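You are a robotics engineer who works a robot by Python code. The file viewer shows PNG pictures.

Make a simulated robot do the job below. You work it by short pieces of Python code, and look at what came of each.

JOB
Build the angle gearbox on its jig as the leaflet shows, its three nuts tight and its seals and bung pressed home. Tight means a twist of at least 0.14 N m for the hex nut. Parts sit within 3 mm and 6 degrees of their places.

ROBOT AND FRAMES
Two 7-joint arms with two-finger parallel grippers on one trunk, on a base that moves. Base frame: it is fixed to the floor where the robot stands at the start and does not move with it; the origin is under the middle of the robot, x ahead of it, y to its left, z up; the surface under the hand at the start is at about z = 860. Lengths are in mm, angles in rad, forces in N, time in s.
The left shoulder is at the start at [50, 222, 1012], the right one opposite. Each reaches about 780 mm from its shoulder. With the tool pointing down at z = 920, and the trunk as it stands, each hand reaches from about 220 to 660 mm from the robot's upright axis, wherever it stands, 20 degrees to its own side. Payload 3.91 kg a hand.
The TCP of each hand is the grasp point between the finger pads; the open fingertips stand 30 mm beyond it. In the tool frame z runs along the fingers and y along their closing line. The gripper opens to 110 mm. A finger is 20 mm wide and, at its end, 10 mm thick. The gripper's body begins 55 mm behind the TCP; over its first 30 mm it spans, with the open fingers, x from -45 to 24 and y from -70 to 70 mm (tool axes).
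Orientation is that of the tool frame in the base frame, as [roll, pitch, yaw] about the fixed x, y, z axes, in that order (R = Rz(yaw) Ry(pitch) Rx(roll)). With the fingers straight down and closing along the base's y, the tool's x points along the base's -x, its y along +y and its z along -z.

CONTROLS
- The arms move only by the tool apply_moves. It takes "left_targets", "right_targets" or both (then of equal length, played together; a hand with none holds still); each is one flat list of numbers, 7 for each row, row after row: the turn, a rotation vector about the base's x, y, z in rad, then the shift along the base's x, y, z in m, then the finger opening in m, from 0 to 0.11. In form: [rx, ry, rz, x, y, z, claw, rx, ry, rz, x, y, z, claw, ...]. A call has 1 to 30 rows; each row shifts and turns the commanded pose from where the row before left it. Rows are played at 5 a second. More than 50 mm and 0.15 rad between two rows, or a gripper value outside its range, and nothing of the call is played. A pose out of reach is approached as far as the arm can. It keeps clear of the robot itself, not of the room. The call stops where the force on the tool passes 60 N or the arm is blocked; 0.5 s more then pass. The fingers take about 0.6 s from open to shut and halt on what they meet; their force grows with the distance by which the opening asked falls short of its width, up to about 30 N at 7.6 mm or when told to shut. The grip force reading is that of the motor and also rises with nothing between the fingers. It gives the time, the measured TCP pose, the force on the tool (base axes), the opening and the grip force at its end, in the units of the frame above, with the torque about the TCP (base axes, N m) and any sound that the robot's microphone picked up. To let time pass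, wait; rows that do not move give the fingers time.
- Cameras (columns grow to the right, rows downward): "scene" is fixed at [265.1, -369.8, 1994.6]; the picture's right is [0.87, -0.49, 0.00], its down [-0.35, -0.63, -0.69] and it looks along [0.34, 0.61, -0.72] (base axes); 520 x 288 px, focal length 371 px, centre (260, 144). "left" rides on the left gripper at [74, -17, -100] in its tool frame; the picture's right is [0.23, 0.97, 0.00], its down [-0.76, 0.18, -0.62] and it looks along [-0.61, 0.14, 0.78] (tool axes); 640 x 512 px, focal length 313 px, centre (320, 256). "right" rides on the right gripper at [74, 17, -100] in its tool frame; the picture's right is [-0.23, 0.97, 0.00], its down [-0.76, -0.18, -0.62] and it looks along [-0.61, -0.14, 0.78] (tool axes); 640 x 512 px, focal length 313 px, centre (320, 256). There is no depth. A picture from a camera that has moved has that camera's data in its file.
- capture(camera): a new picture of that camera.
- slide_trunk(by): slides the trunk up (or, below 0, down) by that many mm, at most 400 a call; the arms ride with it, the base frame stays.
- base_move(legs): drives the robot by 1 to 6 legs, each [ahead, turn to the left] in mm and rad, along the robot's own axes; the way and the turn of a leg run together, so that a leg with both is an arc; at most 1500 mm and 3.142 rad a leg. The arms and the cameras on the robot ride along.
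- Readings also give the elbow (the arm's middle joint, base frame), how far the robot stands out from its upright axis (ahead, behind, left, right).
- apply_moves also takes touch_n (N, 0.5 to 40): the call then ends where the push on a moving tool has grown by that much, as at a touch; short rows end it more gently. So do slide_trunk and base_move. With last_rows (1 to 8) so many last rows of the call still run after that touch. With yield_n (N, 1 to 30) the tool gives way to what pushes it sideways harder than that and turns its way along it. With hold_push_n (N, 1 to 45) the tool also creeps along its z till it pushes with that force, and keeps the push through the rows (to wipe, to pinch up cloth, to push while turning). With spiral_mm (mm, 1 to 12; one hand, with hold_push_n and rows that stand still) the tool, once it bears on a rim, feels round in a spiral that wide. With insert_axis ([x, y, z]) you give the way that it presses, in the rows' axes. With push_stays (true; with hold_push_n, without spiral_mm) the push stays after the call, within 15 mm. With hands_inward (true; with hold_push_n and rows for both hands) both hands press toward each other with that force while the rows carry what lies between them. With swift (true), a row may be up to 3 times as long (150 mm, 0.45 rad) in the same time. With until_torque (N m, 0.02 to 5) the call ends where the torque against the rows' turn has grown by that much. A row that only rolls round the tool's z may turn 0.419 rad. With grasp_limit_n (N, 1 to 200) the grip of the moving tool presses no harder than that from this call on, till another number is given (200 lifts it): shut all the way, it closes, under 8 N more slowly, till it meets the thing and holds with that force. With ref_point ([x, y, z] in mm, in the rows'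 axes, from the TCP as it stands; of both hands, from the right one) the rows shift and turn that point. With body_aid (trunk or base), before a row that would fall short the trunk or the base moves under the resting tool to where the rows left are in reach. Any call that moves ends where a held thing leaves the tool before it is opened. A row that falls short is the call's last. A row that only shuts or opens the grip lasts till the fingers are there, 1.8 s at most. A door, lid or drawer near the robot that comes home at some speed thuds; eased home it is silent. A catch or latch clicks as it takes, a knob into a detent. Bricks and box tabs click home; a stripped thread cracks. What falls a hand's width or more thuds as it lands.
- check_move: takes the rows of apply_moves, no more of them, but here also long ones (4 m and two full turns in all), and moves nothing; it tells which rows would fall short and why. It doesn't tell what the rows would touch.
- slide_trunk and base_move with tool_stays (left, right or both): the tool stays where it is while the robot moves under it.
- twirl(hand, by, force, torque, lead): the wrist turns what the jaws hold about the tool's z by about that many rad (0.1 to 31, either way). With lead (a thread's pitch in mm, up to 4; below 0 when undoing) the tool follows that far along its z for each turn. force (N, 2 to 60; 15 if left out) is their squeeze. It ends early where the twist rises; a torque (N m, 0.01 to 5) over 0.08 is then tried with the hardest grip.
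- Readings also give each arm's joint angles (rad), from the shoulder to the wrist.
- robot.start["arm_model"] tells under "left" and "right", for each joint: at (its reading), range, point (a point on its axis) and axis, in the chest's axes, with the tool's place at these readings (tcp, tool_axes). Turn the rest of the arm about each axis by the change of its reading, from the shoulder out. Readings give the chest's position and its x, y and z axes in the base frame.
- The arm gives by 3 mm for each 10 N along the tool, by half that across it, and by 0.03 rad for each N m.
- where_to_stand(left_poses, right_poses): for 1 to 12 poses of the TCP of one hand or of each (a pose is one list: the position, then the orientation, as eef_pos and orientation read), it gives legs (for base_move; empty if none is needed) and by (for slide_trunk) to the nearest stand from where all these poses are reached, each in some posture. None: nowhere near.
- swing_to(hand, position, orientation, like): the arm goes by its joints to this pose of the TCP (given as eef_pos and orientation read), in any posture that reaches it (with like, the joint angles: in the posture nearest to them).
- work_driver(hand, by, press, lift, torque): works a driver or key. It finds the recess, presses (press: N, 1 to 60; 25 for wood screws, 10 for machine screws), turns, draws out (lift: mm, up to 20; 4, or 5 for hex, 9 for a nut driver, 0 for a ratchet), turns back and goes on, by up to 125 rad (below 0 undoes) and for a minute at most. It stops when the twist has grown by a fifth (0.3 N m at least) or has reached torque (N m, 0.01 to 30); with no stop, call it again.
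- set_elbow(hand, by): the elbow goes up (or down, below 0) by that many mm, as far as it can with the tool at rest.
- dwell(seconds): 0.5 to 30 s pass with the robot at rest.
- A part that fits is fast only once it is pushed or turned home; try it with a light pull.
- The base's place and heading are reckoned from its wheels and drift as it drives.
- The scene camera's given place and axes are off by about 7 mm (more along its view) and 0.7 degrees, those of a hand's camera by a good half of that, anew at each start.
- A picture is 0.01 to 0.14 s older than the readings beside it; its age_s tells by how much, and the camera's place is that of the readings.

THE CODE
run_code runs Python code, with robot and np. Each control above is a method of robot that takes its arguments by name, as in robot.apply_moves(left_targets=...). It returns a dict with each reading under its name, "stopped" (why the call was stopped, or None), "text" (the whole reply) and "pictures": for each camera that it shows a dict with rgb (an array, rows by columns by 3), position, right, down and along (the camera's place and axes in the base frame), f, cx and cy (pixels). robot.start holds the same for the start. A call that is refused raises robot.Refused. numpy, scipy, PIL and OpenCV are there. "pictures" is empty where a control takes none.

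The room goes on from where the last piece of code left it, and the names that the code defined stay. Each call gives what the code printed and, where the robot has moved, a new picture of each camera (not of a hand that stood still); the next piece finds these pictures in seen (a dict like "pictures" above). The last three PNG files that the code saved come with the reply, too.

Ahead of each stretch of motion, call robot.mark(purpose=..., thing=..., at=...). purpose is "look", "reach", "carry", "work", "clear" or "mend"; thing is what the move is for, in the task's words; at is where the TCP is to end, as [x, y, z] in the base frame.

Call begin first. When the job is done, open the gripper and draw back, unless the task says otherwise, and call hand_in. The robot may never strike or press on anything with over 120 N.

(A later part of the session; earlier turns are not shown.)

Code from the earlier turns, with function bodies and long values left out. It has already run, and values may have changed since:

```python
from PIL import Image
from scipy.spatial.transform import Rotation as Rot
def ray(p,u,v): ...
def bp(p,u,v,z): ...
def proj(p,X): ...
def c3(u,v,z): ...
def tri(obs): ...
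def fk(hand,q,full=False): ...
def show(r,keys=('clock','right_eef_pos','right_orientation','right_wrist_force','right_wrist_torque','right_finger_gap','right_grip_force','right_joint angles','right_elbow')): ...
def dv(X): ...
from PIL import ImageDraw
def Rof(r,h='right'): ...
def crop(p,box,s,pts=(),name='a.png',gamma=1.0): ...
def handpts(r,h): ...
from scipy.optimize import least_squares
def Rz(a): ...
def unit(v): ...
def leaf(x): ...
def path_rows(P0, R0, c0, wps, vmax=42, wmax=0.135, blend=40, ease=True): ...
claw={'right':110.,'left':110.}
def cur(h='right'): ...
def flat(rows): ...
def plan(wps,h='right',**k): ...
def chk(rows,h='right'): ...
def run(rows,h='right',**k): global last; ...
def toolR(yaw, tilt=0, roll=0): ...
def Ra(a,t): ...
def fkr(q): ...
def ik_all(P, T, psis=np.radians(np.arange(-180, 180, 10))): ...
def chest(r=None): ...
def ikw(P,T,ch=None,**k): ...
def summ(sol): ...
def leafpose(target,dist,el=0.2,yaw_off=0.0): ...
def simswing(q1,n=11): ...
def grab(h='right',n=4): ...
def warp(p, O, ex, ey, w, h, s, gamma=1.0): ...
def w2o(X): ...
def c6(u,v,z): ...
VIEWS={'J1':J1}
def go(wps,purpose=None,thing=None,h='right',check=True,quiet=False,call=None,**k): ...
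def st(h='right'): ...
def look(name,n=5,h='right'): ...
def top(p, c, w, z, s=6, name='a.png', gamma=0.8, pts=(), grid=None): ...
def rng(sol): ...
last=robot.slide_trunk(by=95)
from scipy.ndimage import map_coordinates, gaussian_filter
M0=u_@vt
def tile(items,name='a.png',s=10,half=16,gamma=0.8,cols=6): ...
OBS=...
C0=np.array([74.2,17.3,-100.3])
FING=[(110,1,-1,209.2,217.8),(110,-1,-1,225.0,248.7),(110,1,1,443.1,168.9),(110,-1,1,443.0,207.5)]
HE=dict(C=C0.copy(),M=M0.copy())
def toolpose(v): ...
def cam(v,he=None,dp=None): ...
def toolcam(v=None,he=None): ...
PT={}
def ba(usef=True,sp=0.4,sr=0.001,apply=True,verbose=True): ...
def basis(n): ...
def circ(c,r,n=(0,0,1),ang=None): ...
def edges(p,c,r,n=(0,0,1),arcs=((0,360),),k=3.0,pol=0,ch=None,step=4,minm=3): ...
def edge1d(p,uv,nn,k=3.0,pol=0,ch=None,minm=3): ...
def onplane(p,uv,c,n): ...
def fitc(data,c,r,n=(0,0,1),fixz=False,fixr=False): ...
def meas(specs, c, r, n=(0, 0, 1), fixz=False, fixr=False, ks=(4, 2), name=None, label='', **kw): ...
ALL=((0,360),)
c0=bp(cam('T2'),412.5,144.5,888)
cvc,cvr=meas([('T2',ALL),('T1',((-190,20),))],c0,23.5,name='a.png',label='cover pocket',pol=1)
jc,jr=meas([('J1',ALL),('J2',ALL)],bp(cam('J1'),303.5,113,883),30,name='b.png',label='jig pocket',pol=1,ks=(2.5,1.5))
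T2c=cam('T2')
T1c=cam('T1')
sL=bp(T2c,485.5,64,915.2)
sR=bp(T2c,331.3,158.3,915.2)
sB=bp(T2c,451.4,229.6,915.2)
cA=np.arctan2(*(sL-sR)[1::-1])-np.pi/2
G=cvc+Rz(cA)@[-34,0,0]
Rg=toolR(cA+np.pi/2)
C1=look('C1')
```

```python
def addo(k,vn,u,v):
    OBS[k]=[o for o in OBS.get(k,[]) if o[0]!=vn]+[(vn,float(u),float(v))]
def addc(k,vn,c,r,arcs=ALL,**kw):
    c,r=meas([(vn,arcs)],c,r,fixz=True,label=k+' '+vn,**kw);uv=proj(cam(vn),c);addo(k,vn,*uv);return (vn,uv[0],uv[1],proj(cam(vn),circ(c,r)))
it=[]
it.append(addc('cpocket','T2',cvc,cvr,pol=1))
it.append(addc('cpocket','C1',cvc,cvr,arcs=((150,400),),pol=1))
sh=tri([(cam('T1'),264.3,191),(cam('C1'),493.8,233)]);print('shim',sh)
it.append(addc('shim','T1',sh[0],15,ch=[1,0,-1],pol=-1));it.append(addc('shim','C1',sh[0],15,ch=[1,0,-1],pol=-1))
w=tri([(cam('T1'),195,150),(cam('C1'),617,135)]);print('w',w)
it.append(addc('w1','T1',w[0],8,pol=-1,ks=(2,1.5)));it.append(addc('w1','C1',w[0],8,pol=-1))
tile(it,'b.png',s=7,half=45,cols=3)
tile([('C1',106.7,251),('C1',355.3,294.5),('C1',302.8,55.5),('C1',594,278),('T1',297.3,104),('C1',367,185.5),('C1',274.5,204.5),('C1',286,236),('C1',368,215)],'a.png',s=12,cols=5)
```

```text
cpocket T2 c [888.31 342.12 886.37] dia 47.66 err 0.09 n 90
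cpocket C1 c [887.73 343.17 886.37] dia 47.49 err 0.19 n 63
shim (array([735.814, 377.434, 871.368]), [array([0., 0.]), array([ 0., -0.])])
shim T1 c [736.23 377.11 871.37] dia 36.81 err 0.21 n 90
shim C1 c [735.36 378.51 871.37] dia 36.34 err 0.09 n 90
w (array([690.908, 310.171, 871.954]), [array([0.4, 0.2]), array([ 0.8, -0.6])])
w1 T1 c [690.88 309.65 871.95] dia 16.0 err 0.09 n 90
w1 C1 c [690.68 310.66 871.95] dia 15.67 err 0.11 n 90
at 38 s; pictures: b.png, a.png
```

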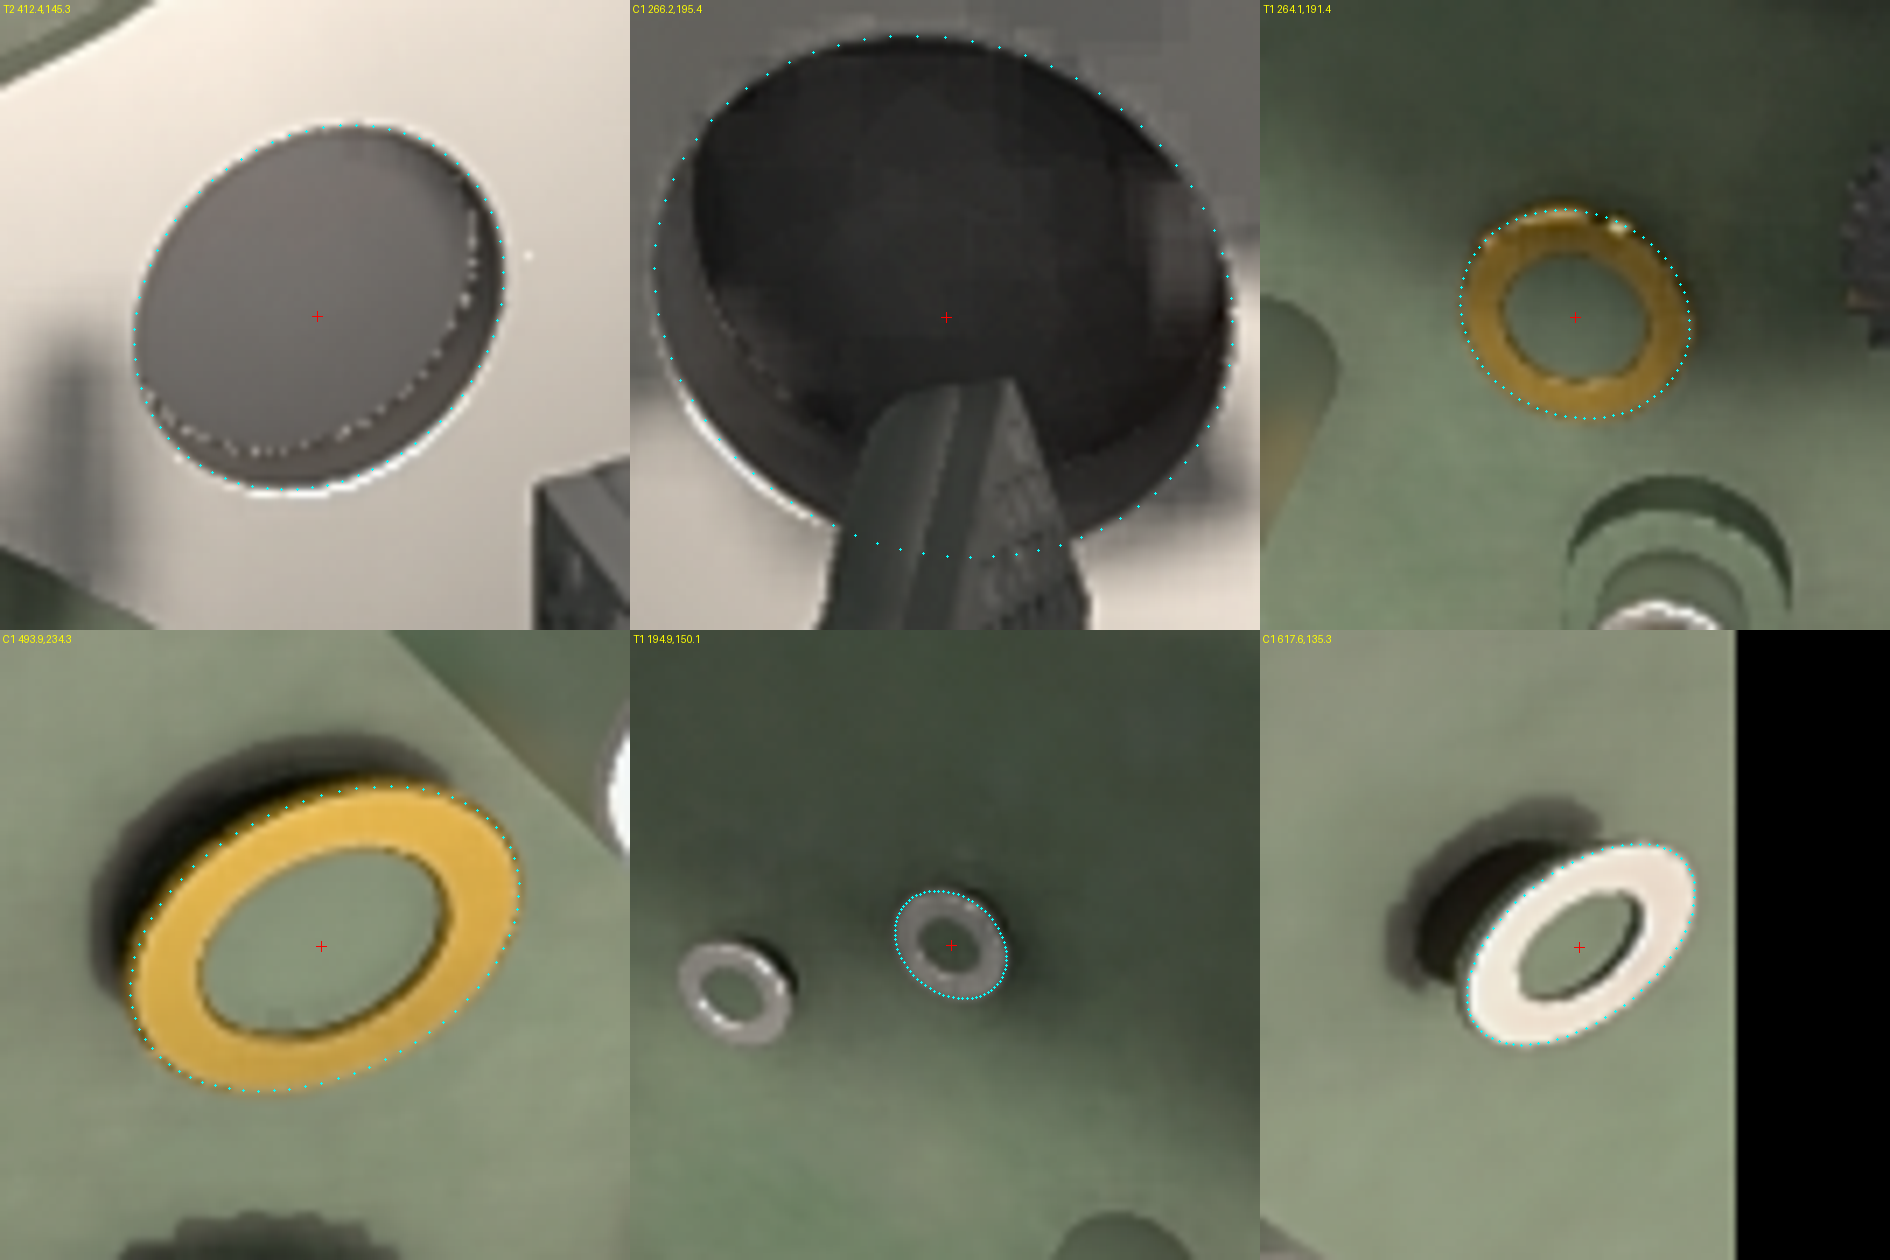

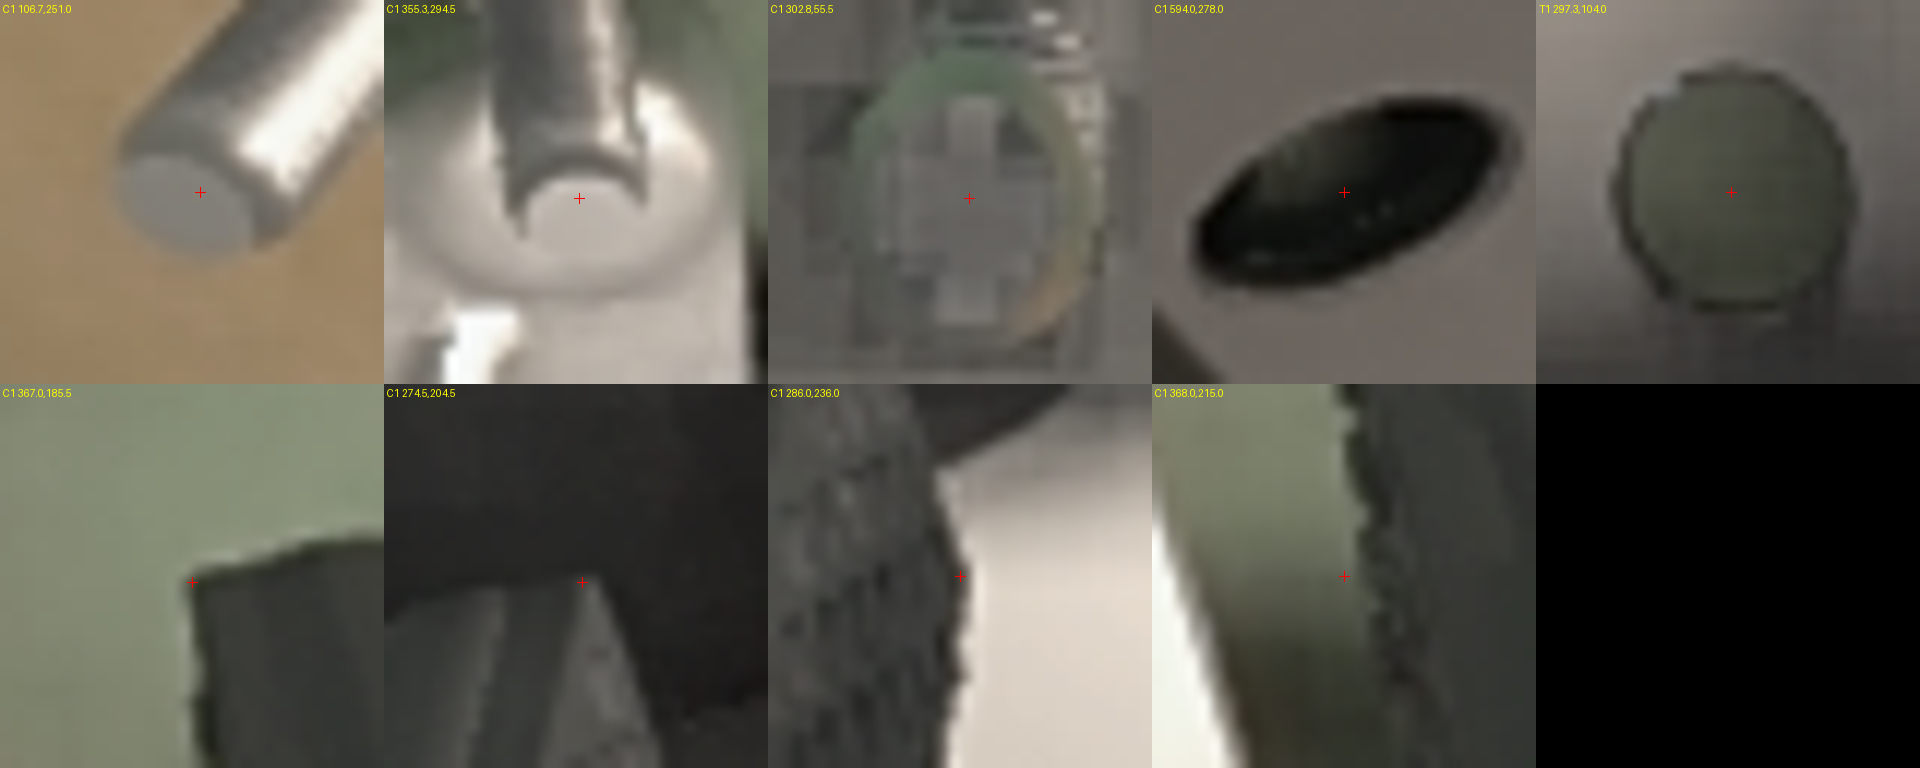

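```python
addo('cB','T2',451.4,229.6);addo('cB','C1',105.3,252.3);addo('cL','C1',355.6,297.0);addo('cR','T2',331.3,158.3);addo('cR','C1',303.2,57.0)
addo('grey','C1',594.6,278.3);addo('grey','T1',297.6,103.8)
FING+=[(42,1,1,366.7,184.7),(42,1,-1,275.7,203.9),(42,-1,-1,287.0,235.5)]
ba(False,apply=False);ba(True)
```

```text
cost 12.298220753820484 dof 29 dC [ 2.784 -2.28   0.071] +- [0.76  0.561 2.999] rot [-1.969 -1.7   -2.625] +- [1.546 2.609 1.442] finger [-0.  0. -0.]
cost 31.875514265413205 dof 43 dC [ 2.259 -2.421 -1.318] +- [0.426 0.281 0.645] rot [-2.238 -0.484 -3.673] +- [1.38  2.182 1.178] finger [-0.307  0.727  0.039]
jFL [464.5 793.5 890.8] [0.6 1.8 4.6] [[-0.0, 0.1], [0.0, -0.1]]
jBL [651.4 822.4 884.6] [2.  1.7 3.5] [[0.1, -0.0], [-0.2, 0.0]]
jBR [676.5 644.4 884.1] [0.7 0.5 1.1] [[-0.0, -0.1], [-0.1, 0.4], [-0.1, -0.3]]
pinR [624.5 703.  893. ] [0.6 0.5 1.1] [[-0.2, 0.0], [0.2, -0.1], [-0.0, 0.0]]
pinL [618.1 752.1 892. ] [1.7 1.  3.7] [[0.1, 0.0], [-0.1, -0.0]]
hL [798.4 558.2 876.9] [1.  0.5 1.3] [[0.1, -0.1], [-0.0, -0.3], [0.1, 0.4]]
hB [937.2 526.7 877.4] [0.7 0.8 1. ] [[-0.0, 0.1], [-0.0, -0.0]]
hR [827.8 433.7 878.3] [0.5 0.5 1.1] [[-0.0, -0.0], [0.0, 0.0]]
orange [718.6 514.3 872.1] [0.8 0.5 1.4] [[0.0, -0.0], [0.0, 0.0]]
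nutA [827.1 248.3 870. ] [0.6 0.5 1.4] [[0.1, 0.1], [-0.1, -0.0]]
nutB [843.  176.7 869.7] [0.7 0.8 1.6] [[-0.2, -0.1], [0.2, 0.0]]
nutC [776.8  93.  870.7] [0.6 1.1 1.6] [[-0.1, -0.0], [0.1, -0.0]]
pinion [823.8 121.7 969.1] [0.7 1.1 1.3] [[0.0, 0.0], [-0.0, 0.0]]
gR [897.3 111.2 875.3] [1.2 1.4 2. ] [[-0.0, -0.0], [0.0, 0.0]]
cL [834.1 395.2 917. ] [0.4 0.4 0.8] [[-0.3, -0.1], [0.1, -0.1], [-0.1, -0.0]]
cpocket [887.7 342.4 888. ] [0.5 0.6 1.3] [[-0.1, -0.1], [-0.1, 0.1]]
shim [735.8 377.5 873.1] [0.4 0.4 0.9] [[0.0, 0.0], [0.0, -0.0]]
w1 [690.9 310.  873. ] [0.5 0.4 0.8] [[0.1, 0.0], [0.0, -0.0]]
cB [971.7 362.  917.8] [1.  0.8 1.2] [[0.0, 0.3], [0.1, -0.0]]
cR [863.9 271.1 918.2] [0.4 0.4 1.3] [[0.0, 0.0], [0.0, -0.0]]
grey [643.7 416.8 873.8] [0.5 0.4 0.9] [[-0.0, 0.0], [-0.1, -0.0]]
{'C1': [0.0459, -0.0374, -0.1313, -0.0001, 0.0001, 0.0], 'J1': [-0.0142, 0.033, -0.0962, 0.0002, 0.0002, -0.0001], 'J2': [0.0438, -0.0328, 0.0505, -0.0001, -0.0001, -0.0001], 'T1': [-0.1247, -0.3241, 0.0802, -0.0005, -0.0001, -0.0004], 'T2': [0.0492, 0.3613, 0.0968, 0.0006, -0.0002, 0.0001]}
at 38 s; pictures: none, as the robot has not moved
```

```python
cvc=PT['cpocket'].copy();cA=np.arctan2(*(PT['cL']-PT['cR'])[1::-1])-np.pi/2;print(cA,[((PT[k]-cvc)@Rz(cA)).round(1) for k in ('cL','cR','cB')])
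G=cvc+Rz(cA)@[-33.9,0,20.5];Rg=toolR(cA+np.pi/2)
def hold(n=1,c=None,h='right'): return [[0,0,0,0,0,0,(claw[h] if c is None else c)/1000]]*n
def frm(vn,wps,**k):
    p=cam(vn);return path_rows(p['P'],p['R'],claw['right'],wps,**k)
robot.mark(purpose='reach',thing='cover plate',at=[float(x) for x in G])
run(frm('C1',[(G,Rg,40)],vmax=22)+hold(1,40));st()
if abs(last['right_wrist_force'][2])<4:
    run(hold(2,0));st()
C2=look('C2')
```

```text
0.23609900047607524 [array([-39.8,  63.9,  29. ]), array([-39.8, -63.8,  30.2]), array([86.2, -0.7, 29.8])]
stop: None t 39.6 P [855.4, 333.4, 907.8] z [-0.002 -0.003 -1.   ] y [-0.973 -0.232  0.003] F [0.3, -0.2, -0.7] T [0.01, 0.01, 0.02] gap 39.9 gf 0.1 
   q [1.058, 1.464, -1.538, 0.829, 1.868, -1.19, -1.429] elb [595.5, 253.5, 1202.4] chest z 1224.9
   > right joints allow a turn about the tool's z of: [4.363, -1.571]
stop: None t 40.3 P [855.4, 333.3, 907.9] z [ 0.001  0.003 -1.   ] y [-0.973 -0.233 -0.002] F [-0.5, -0.4, -0.4] T [0.08, -0.04, 0.01] gap 24.5 gf 29.9 
   q [1.054, 1.471, -1.538, 0.838, 1.873, -1.182, -1.431] elb [596.5, 256.2, 1201.4] chest z 1224.9
   > right joints allow a turn about the tool's z of: [4.363, -1.571]
at 40 s; pictures: scene, right
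```

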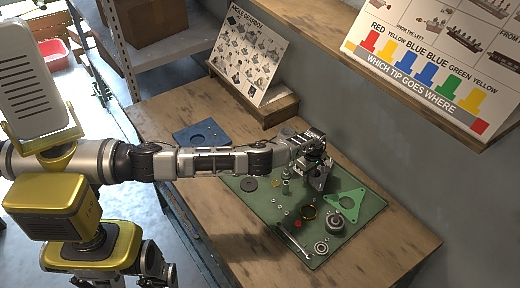

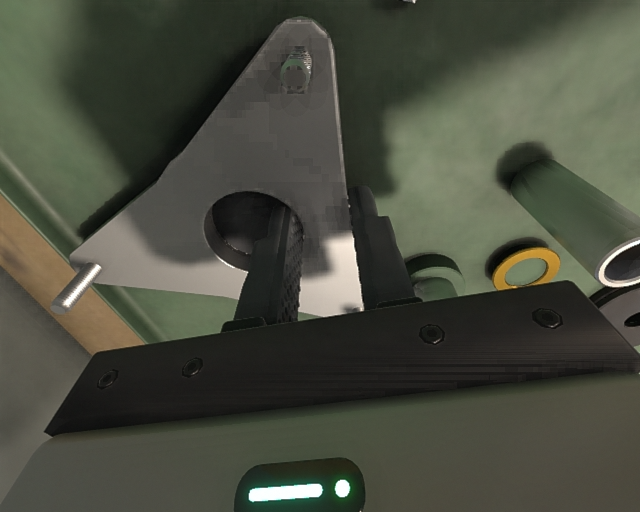

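```python
P,R=cur()
go([(P+[0,0,70],None,0)],'carry','cover plate',vmax=25)
C3=look('C3')
a=np.hstack([C2['rgb'][:340,30:400],C3['rgb'][:340,30:400]]);Image.fromarray((255*(a/255.)**0.7).astype(np.uint8)).resize((1850,850),Image.BICUBIC).save('a.png')
```

```text
4 rows: every row is in reach
stop: None t 41.5 P [856.1, 332.6, 979.1] z [-0.005  0.001 -1.   ] y [-0.973 -0.23   0.005] F [0.2, -0.5, -5.5] T [-0.05, 0.17, 0.02] gap 24.5 gf 30.4 
   q [1.183, 1.562, -1.408, 0.939, 1.705, -1.391, -1.37] elb [592.8, 233.5, 1222.3] chest z 1224.8
   > right joints allow a turn about the tool's z of: [4.363, -1.571]
at 42 s; pictures: scene, right, a.png
```

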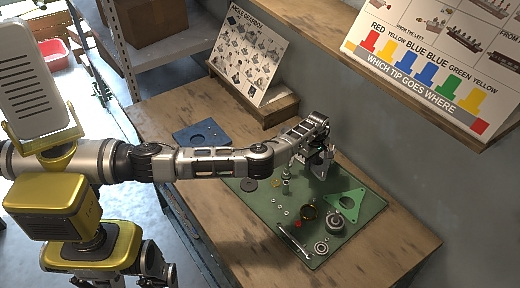

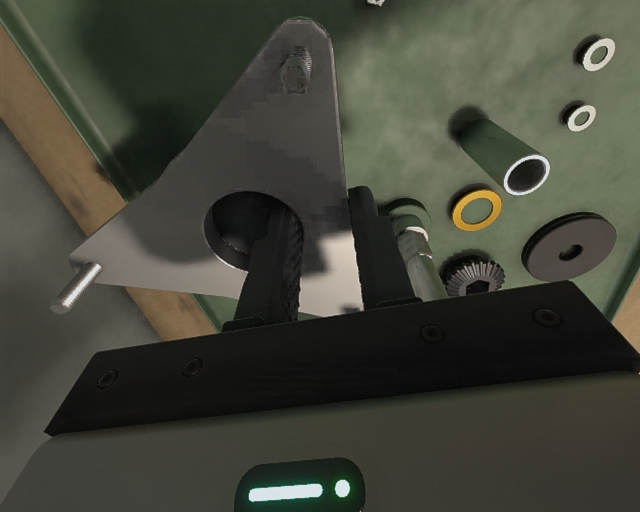

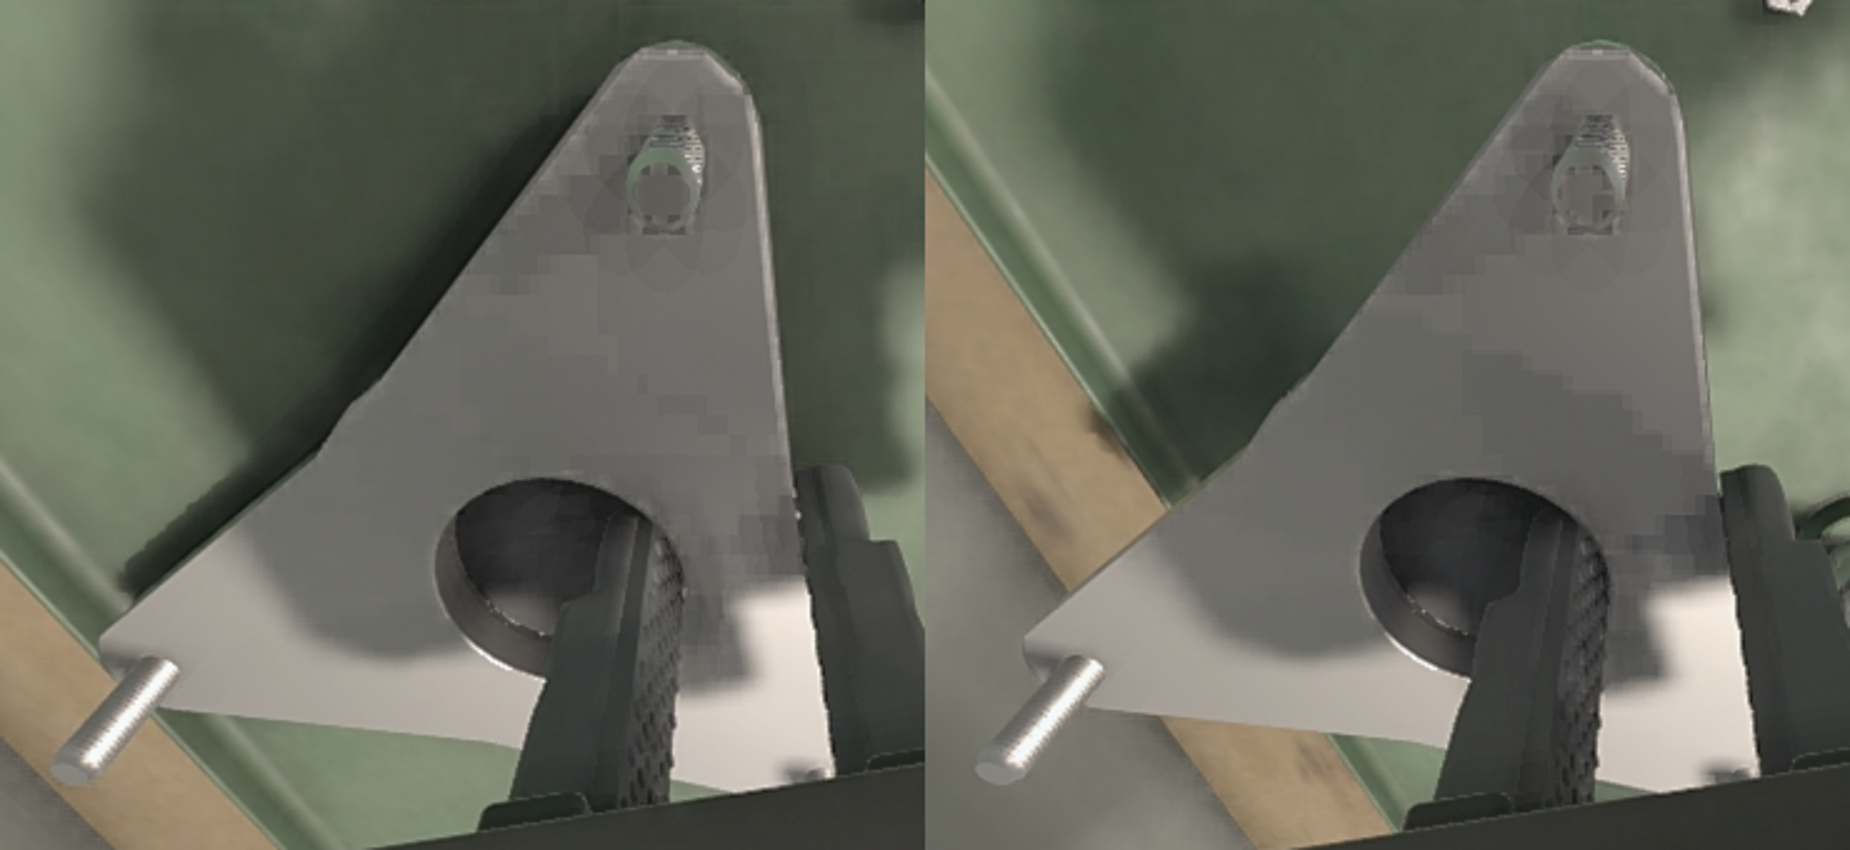

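```python
tc=toolcam('C3')
zt=cam('C2')['P'][2]-cvc[2]
pc,pr=meas([(tc,((-130,75),))],[0,-33.9,zt],23.75,fixz=True,pol=1,label='pocket in tool',name='a.png')
tile([('C3',60,308.5),('C3',295.6,77.8)],'b.png',s=14,half=22)
sBt=onplane(tc,[60,308.5],[0,0,zt-29.7],np.array([0,0,1.]))[0];sRt=onplane(tc,[295.6,77.8],[0,0,zt-29.7],np.array([0,0,1.]))[0];print(sBt,sRt)
p=cam('C2');print([ (p['R'].T@(PT[k]-p['P'])).round(1) for k in ('cpocket','cB','cR')])
jc,jr=meas([('J1',ALL),('J2',ALL)],[550,717,884],31.1,label='jig pocket',pol=1,ks=(1.5,1.2),fixz=True)
a=[bp(cam(v),u,w,884) for v,u,w in [OBS['jFL'][0],OBS['jBL'][0],OBS['jBR'][0]]];print(np.array(a),np.arctan2(*(a[1]-a[0])[1::-1]),np.arctan2(*(a[1]-a[2])[1::-1])-np.pi/2)
pl=bp(cam('J1'),290.4,210.5,893);pr_=bp(cam('J1'),236.9,184.9,893);print(pl,pr_,np.arctan2(*((pl+pr_)/2-jc)[1::-1]))
```

```text
pocket in tool c [  0.5  -34.03  20.42] dia 46.47 err 0.1 n 52
[   1.613 -117.789   -9.281] [63.726  5.704 -9.281]
[array([ -0.4, -33.4,  20.5]), array([   0. , -119.7,   -9. ]), array([ 63.4,   6.2, -10.1])]
jig pocket c [549.74 717.23 884.  ] dia 62.23 err 0.19 n 177
[[463.736 796.462 884.   ]
 [651.9   822.577 884.   ]
 [676.602 644.44  884.   ]] 0.1379088465020129 0.1377897079850745
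[617.669 751.721 893.   ] [624.355 703.077 893.   ] 0.14172303486664242
at 42 s; pictures: a.png, b.png
```

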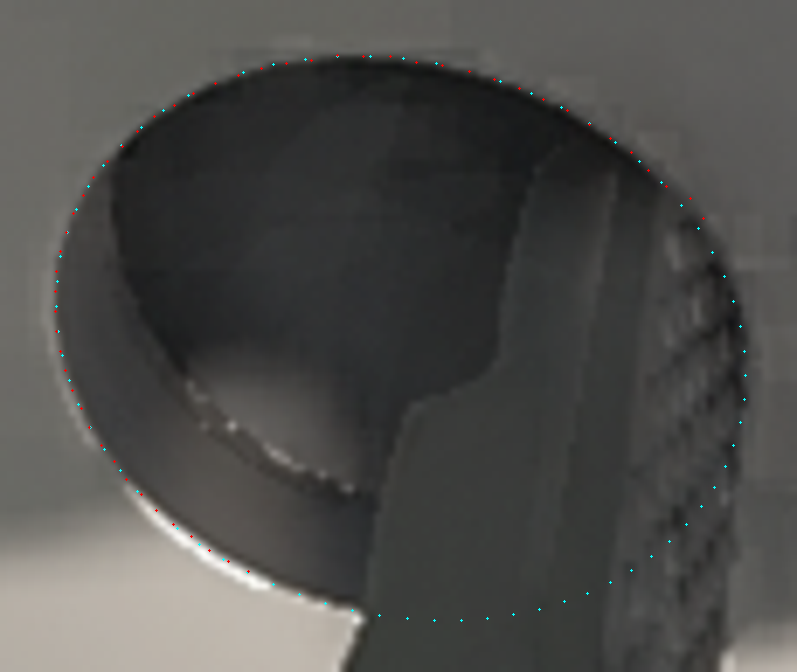

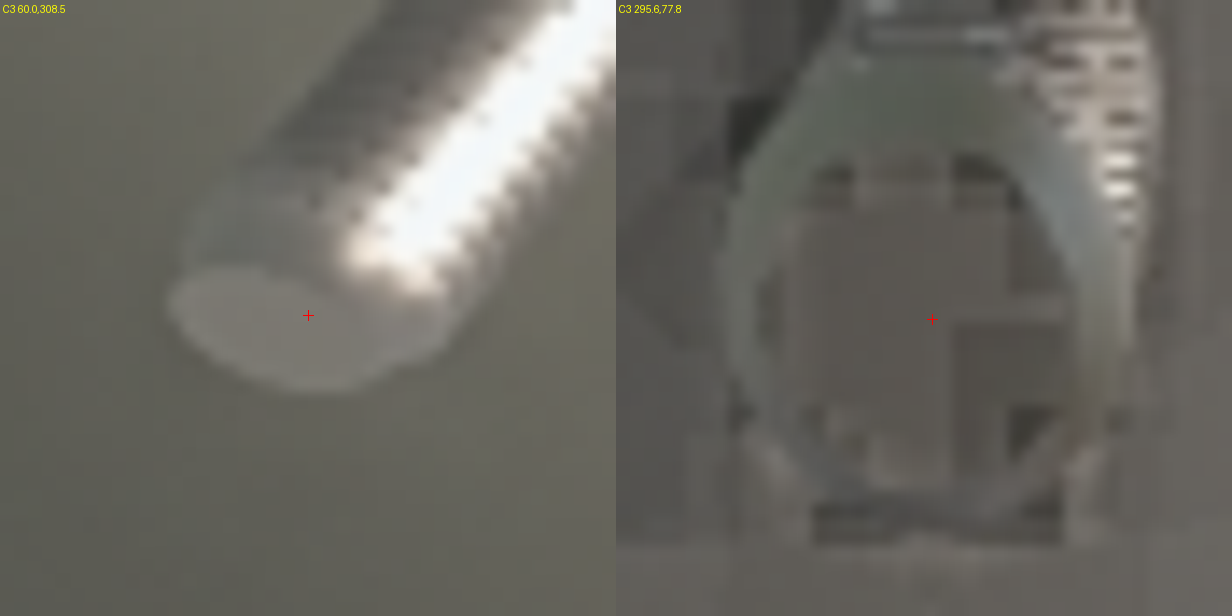

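```python
JA=0.139;JC=jc.copy()
Rj=toolR(JA+np.pi/2);Pj=JC+Rz(JA)@[-33.9,0,0];P,R=cur()
go([((P[0],P[1]-5,1112),None,0),((720,500,1112),None,0),((Pj[0]+20,Pj[1]-20,1040),Rj,0),((Pj[0],Pj[1],990),Rj,0),((Pj[0],Pj[1],945),Rj,0)],'carry','cover plate',vmax=36,blend=28)
C4=look('C4')
Image.fromarray(C4['rgb'][:370]).rotate(180).resize((1920,1110),Image.LANCZOS).save('a.png')
```

```text
22 rows: every row is in reach
stop: None t 46.5 P [514.0, 712.5, 944.2] z [ 0.007 -0.    -1.   ] y [-0.99  -0.138 -0.007] F [-0.1, 0.8, -5.6] T [-0.05, 0.2, -0.04] gap 24.5 gf 30.0 
   q [1.204, 0.817, -1.36, 1.7, 1.311, -1.545, 0.216] elb [597.4, 435.4, 1149.1] chest z 1222.0
   > right joints allow a turn about the tool's z of: [2.793, -3.142]
at 46 s; pictures: scene, right, a.png
```

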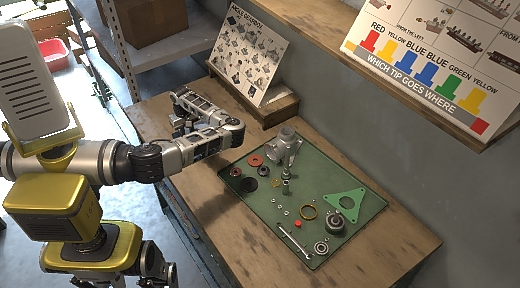

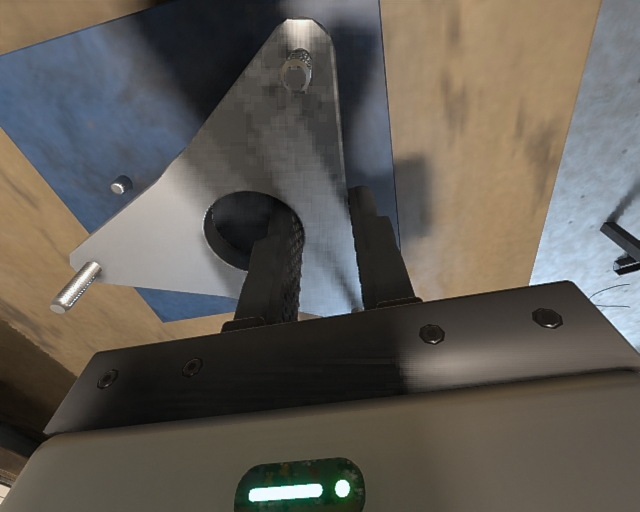

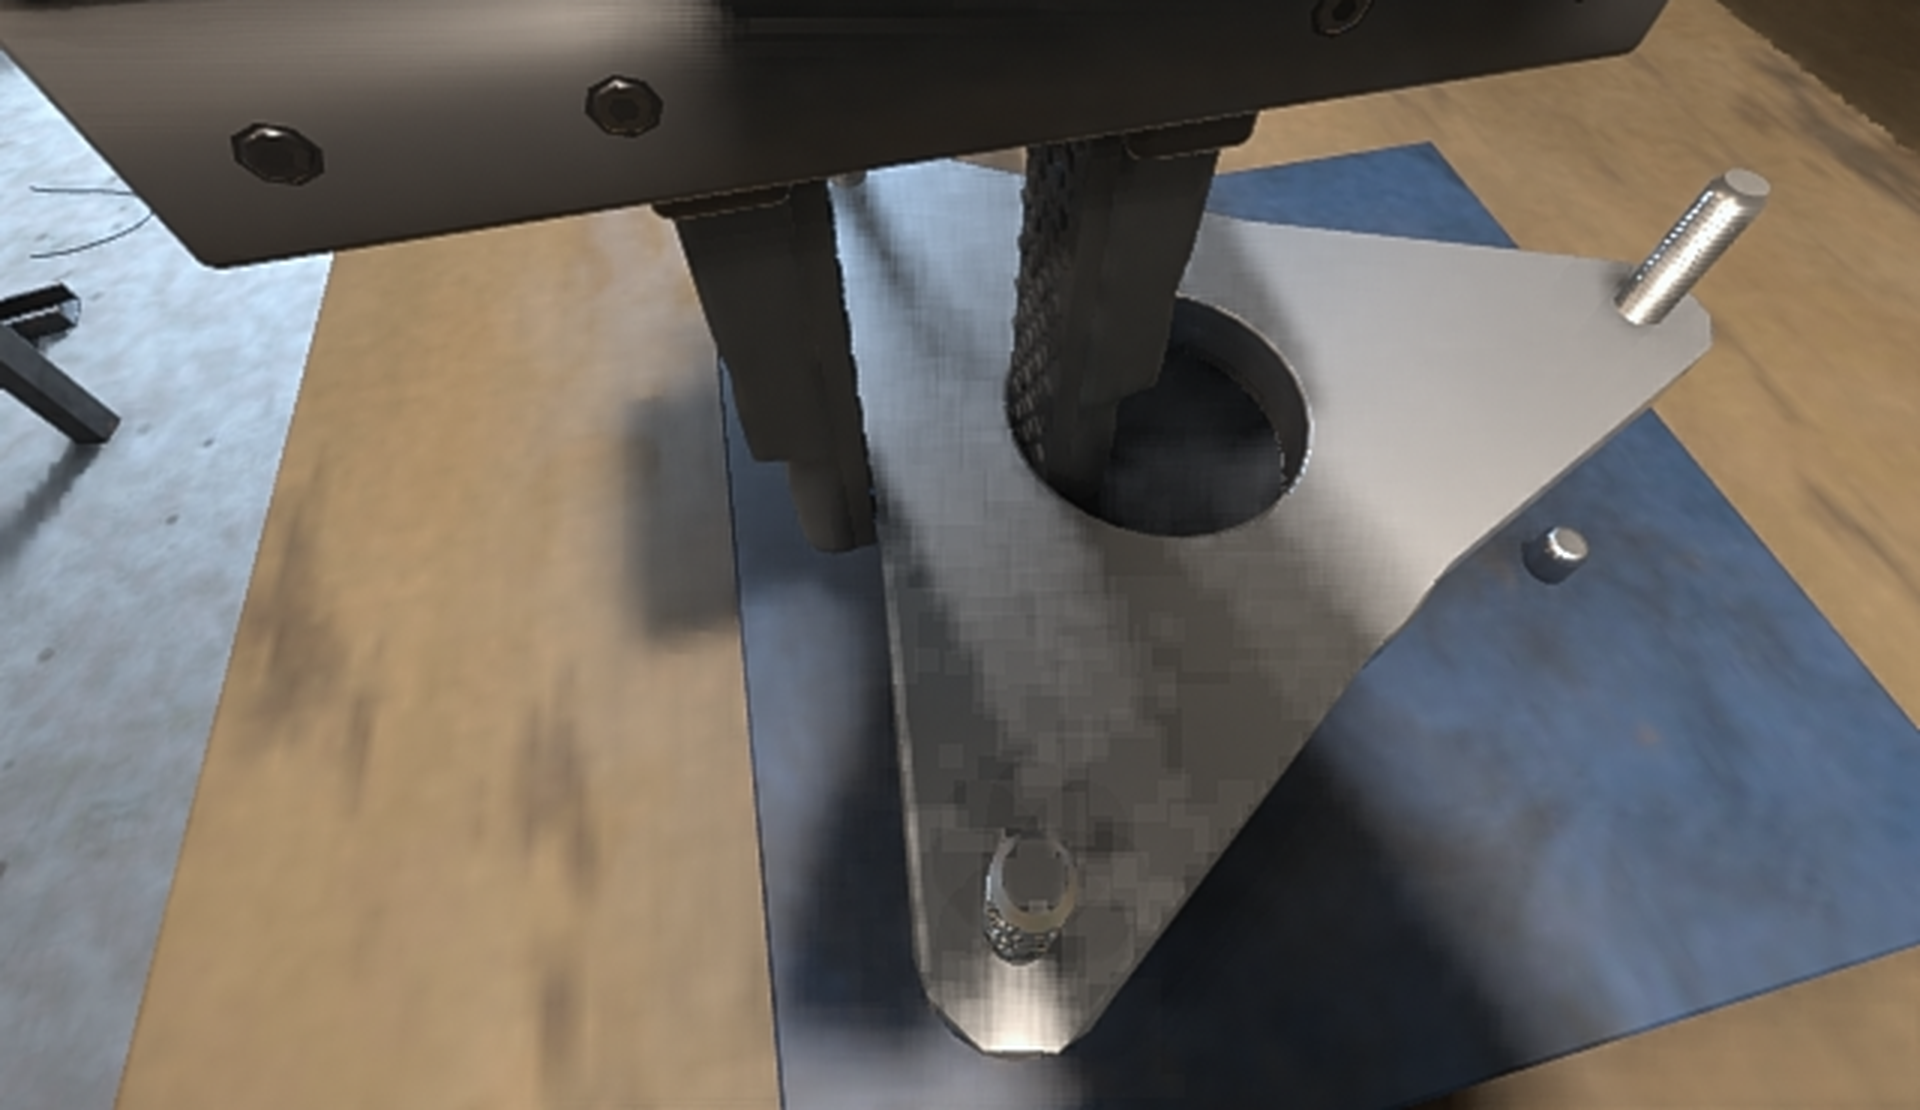

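```python
p=cam('C4');print(p['P'],proj(p,PT['pinR']),proj(p,PT['jBL']))
tile([('C4',116.7,188.7),('C4',163.2,322.6)],'b.png',s=16)
def linefit(p,A,B,n=30,k=3,**kw):
    X=np.linspace(A,B,n);uv=proj(p,X);t=unit(uv[-1]-uv[0]);nn=np.tile([t[1],-t[0]],(n,1));e=edge1d(p,uv,nn,k,**kw)
    W=onplane(p,e,A,np.array([0,0,1.]));return W
def J(a,b,z=884): X=JC+Rz(JA)@[a,b,0];X[2]=z;return X
def toJ(X): return (np.array(X)-[JC[0],JC[1],0])@Rz(JA)
for vn,segs in (('J1',[((-74,85),(-74,40)),((-60,90),(110,90)),((115,80),(115,-80)),((100,-90),(-10,-90))]),('C4',[((-74,-70),(-74,-10)),((115,-40),(115,5)),((100,-90),(45,-90)),((105,90),(80,90))])):
    for A_,B_ in segs:
        W=toJ(linefit(cam(vn),J(*A_),J(*B_),ch=[-1,0,1],pol=0));print(vn,A_,B_,W[:4,:2].mean(0).round(2),W[-4:,:2].mean(0).round(2))
```

```text
[513.689 713.89  944.619] [116.893 188.77 ] [162.76  322.938]
J1 (-74, 85) (-74, 40) [-74.24  82.68] [-74.39  42.37]
J1 (-60, 90) (110, 90) [-51.19  90.33] [101.27  90.25]
J1 (115, 80) (115, -80) [115.78  71.86] [115.89 -71.81]
J1 (100, -90) (-10, -90) [ 94.26 -89.8 ] [ -4.31 -90.01]
C4 (-74, -70) (-74, -10) [-74.83 -66.77] [-74.79 -13.  ]
C4 (115, -40) (115, 5) [115.33 -37.57] [115.36   1.26]
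C4 (100, -90) (45, -90) [ 84.01 -89.73] [ 47.93 -89.74]
C4 (105, 90) (80, 90) [103.96  90.59] [81.47 90.47]
at 46 s; pictures: b.png
```

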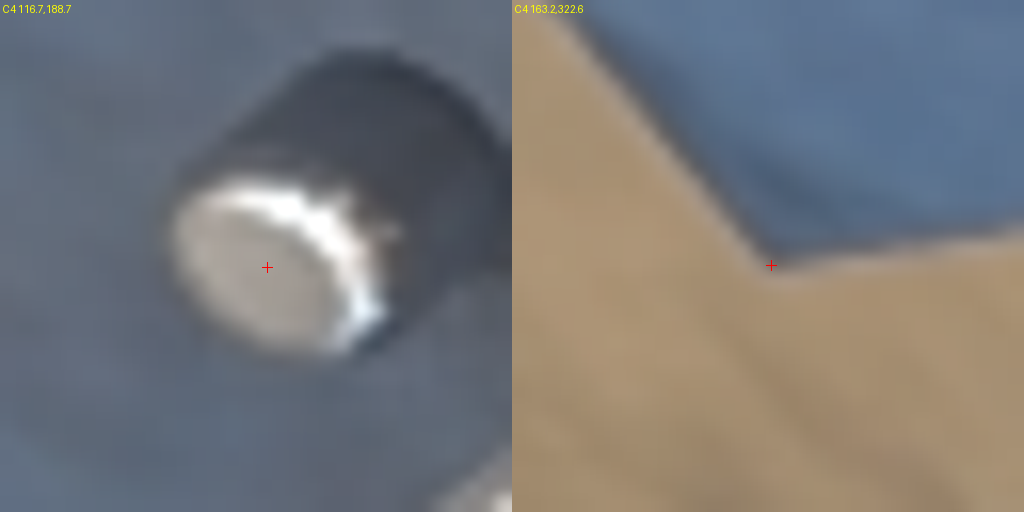

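```python
JA=0.1385;JC[:2]=J(-0.3,0.2)[:2]
addo('pinR','C4',116.0,189.2);addo('jBL','C4',163.2,322.9)
def here(n=1):
    v=grab('right',n);p=cam(v);return p
def mv(P,R=None,c=None,n=None,vmax=25,wmax=0.135,start=None,**call):
    p=start or here();rows=path_rows(p['P'],p['R'],claw['right'],[(P,R,c)],vmax=vmax,wmax=wmax)
    run(rows,**call);q=here();print('  now',q['P'].round(2),'J',toJ(q['P']).round(2),'z',q['R'][:,2].round(4),'F',last['right_wrist_force'],'T',last['right_wrist_torque'],'gap',last['right_finger_gap'],last['stopped']);return q
Rj=toolR(JA+np.pi/2)
robot.mark(purpose='carry',thing='cover plate',at=[float(x) for x in J(-33.9,0,916.5)])
q=mv(J(-33.9,0,933),Rj,vmax=8)
if np.linalg.norm(toJ(q['P'])[:2]-[-33.9,0])<1.0:
    q=mv(J(-33.9,0,912),Rj,vmax=3,touch_n=8);st()
```

```text
now [516.51 711.97 932.99] J [-33.34  -0.82 932.99] z [-0.002 -0.002 -1.   ] F [-0.3, 0.0, -4.5] T [-0.05, 0.18, 0.02] gap 24.5 None
  now [516.7  712.98 917.07] J [-33.01   0.15 917.07] z [ 0.005  0.007 -1.   ] F [-0.5, -0.8, -1.6] T [0.02, -0.15, 0.01] gap 24.5 stopped in row 9 (right hand): the force on the tool changed by as much as was asked; the commanded pose now lies on the row's line, as far along as the tool got
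stop: stopped in row 9 (right hand): the force on the tool changed by as much as was asked; the commanded pose now lies on the row's line, as far along as the tool got t 49.5 P [516.3, 711.8, 917.3] z [ 0.004  0.006 -1.   ] y [-0.99  -0.14  -0.005] F [-0.5, -0.8, -1.6] T [0.02, -0.15, 0.01] gap 24.5 gf 29.9 
   q [1.154, 0.813, -1.374, 1.67, 1.271, -1.485, 0.199] elb [593.4, 437.3, 1138.1] chest z 1221.9
   > right joints allow a turn about the tool's z of: [2.793, -3.142]
   > stopped in row 9 (right hand): the force on the tool changed by as much as was asked; the commanded pose now lies on the row's line, as far along as the tool got
at 50 s; pictures: scene, right
```

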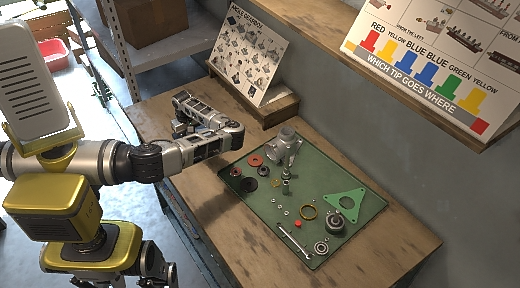

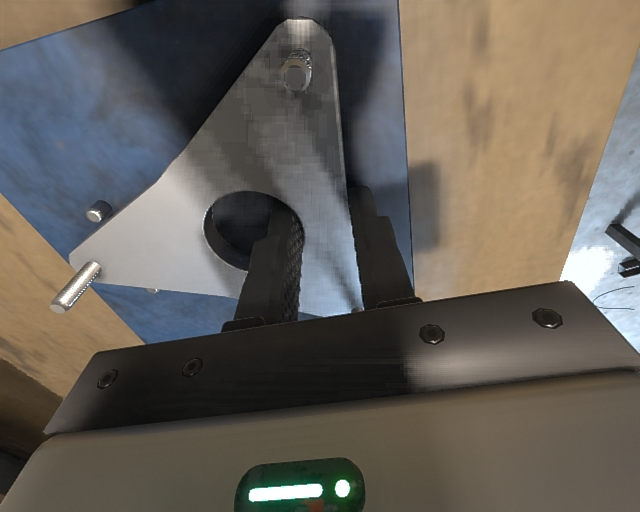

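```python
P,R=cur()
robot.mark(purpose='clear',thing='cover plate',at=[float(P[0]),float(P[1]),975.])
run(hold(2,40)+plan([(P+[0,0,25],None,40)])[:0])
go([(P+[0,0,30],None,40),(P+[8,-25,75],toolR(1.5),50)],blend=15)
C5=look('C5')
cvj,_=meas([('C5',((140,400),))],J(0,0,896.3),23.7,fixz=True,pol=1,label='pocket on jig',name='a.png');print(toJ(cvj))
top(cam('T2'),(760,130),(200,260),878,6,'b.png',0.7)
```

```text
4 rows: every row is in reach
stop: None t 51.9 P [525.0, 688.0, 991.6] z [-0.001 -0.005 -1.   ] y [-0.997  0.076  0.001] F [0.5, -0.7, 0.3] T [0.0, -0.02, 0.01] gap 49.9 gf 0.0 
   q [1.239, 0.916, -1.272, 1.808, 1.388, -1.651, 0.429] elb [603.2, 411.4, 1163.2] chest z 1222.0
   > right joints allow a turn about the tool's z of: [2.618, -3.316]
pocket on jig c [550.8  718.42 896.3 ] dia 47.14 err 0.16 n 65
[  1.521   0.831 896.3  ]
at 52 s; pictures: scene, right, a.png, b.png
```

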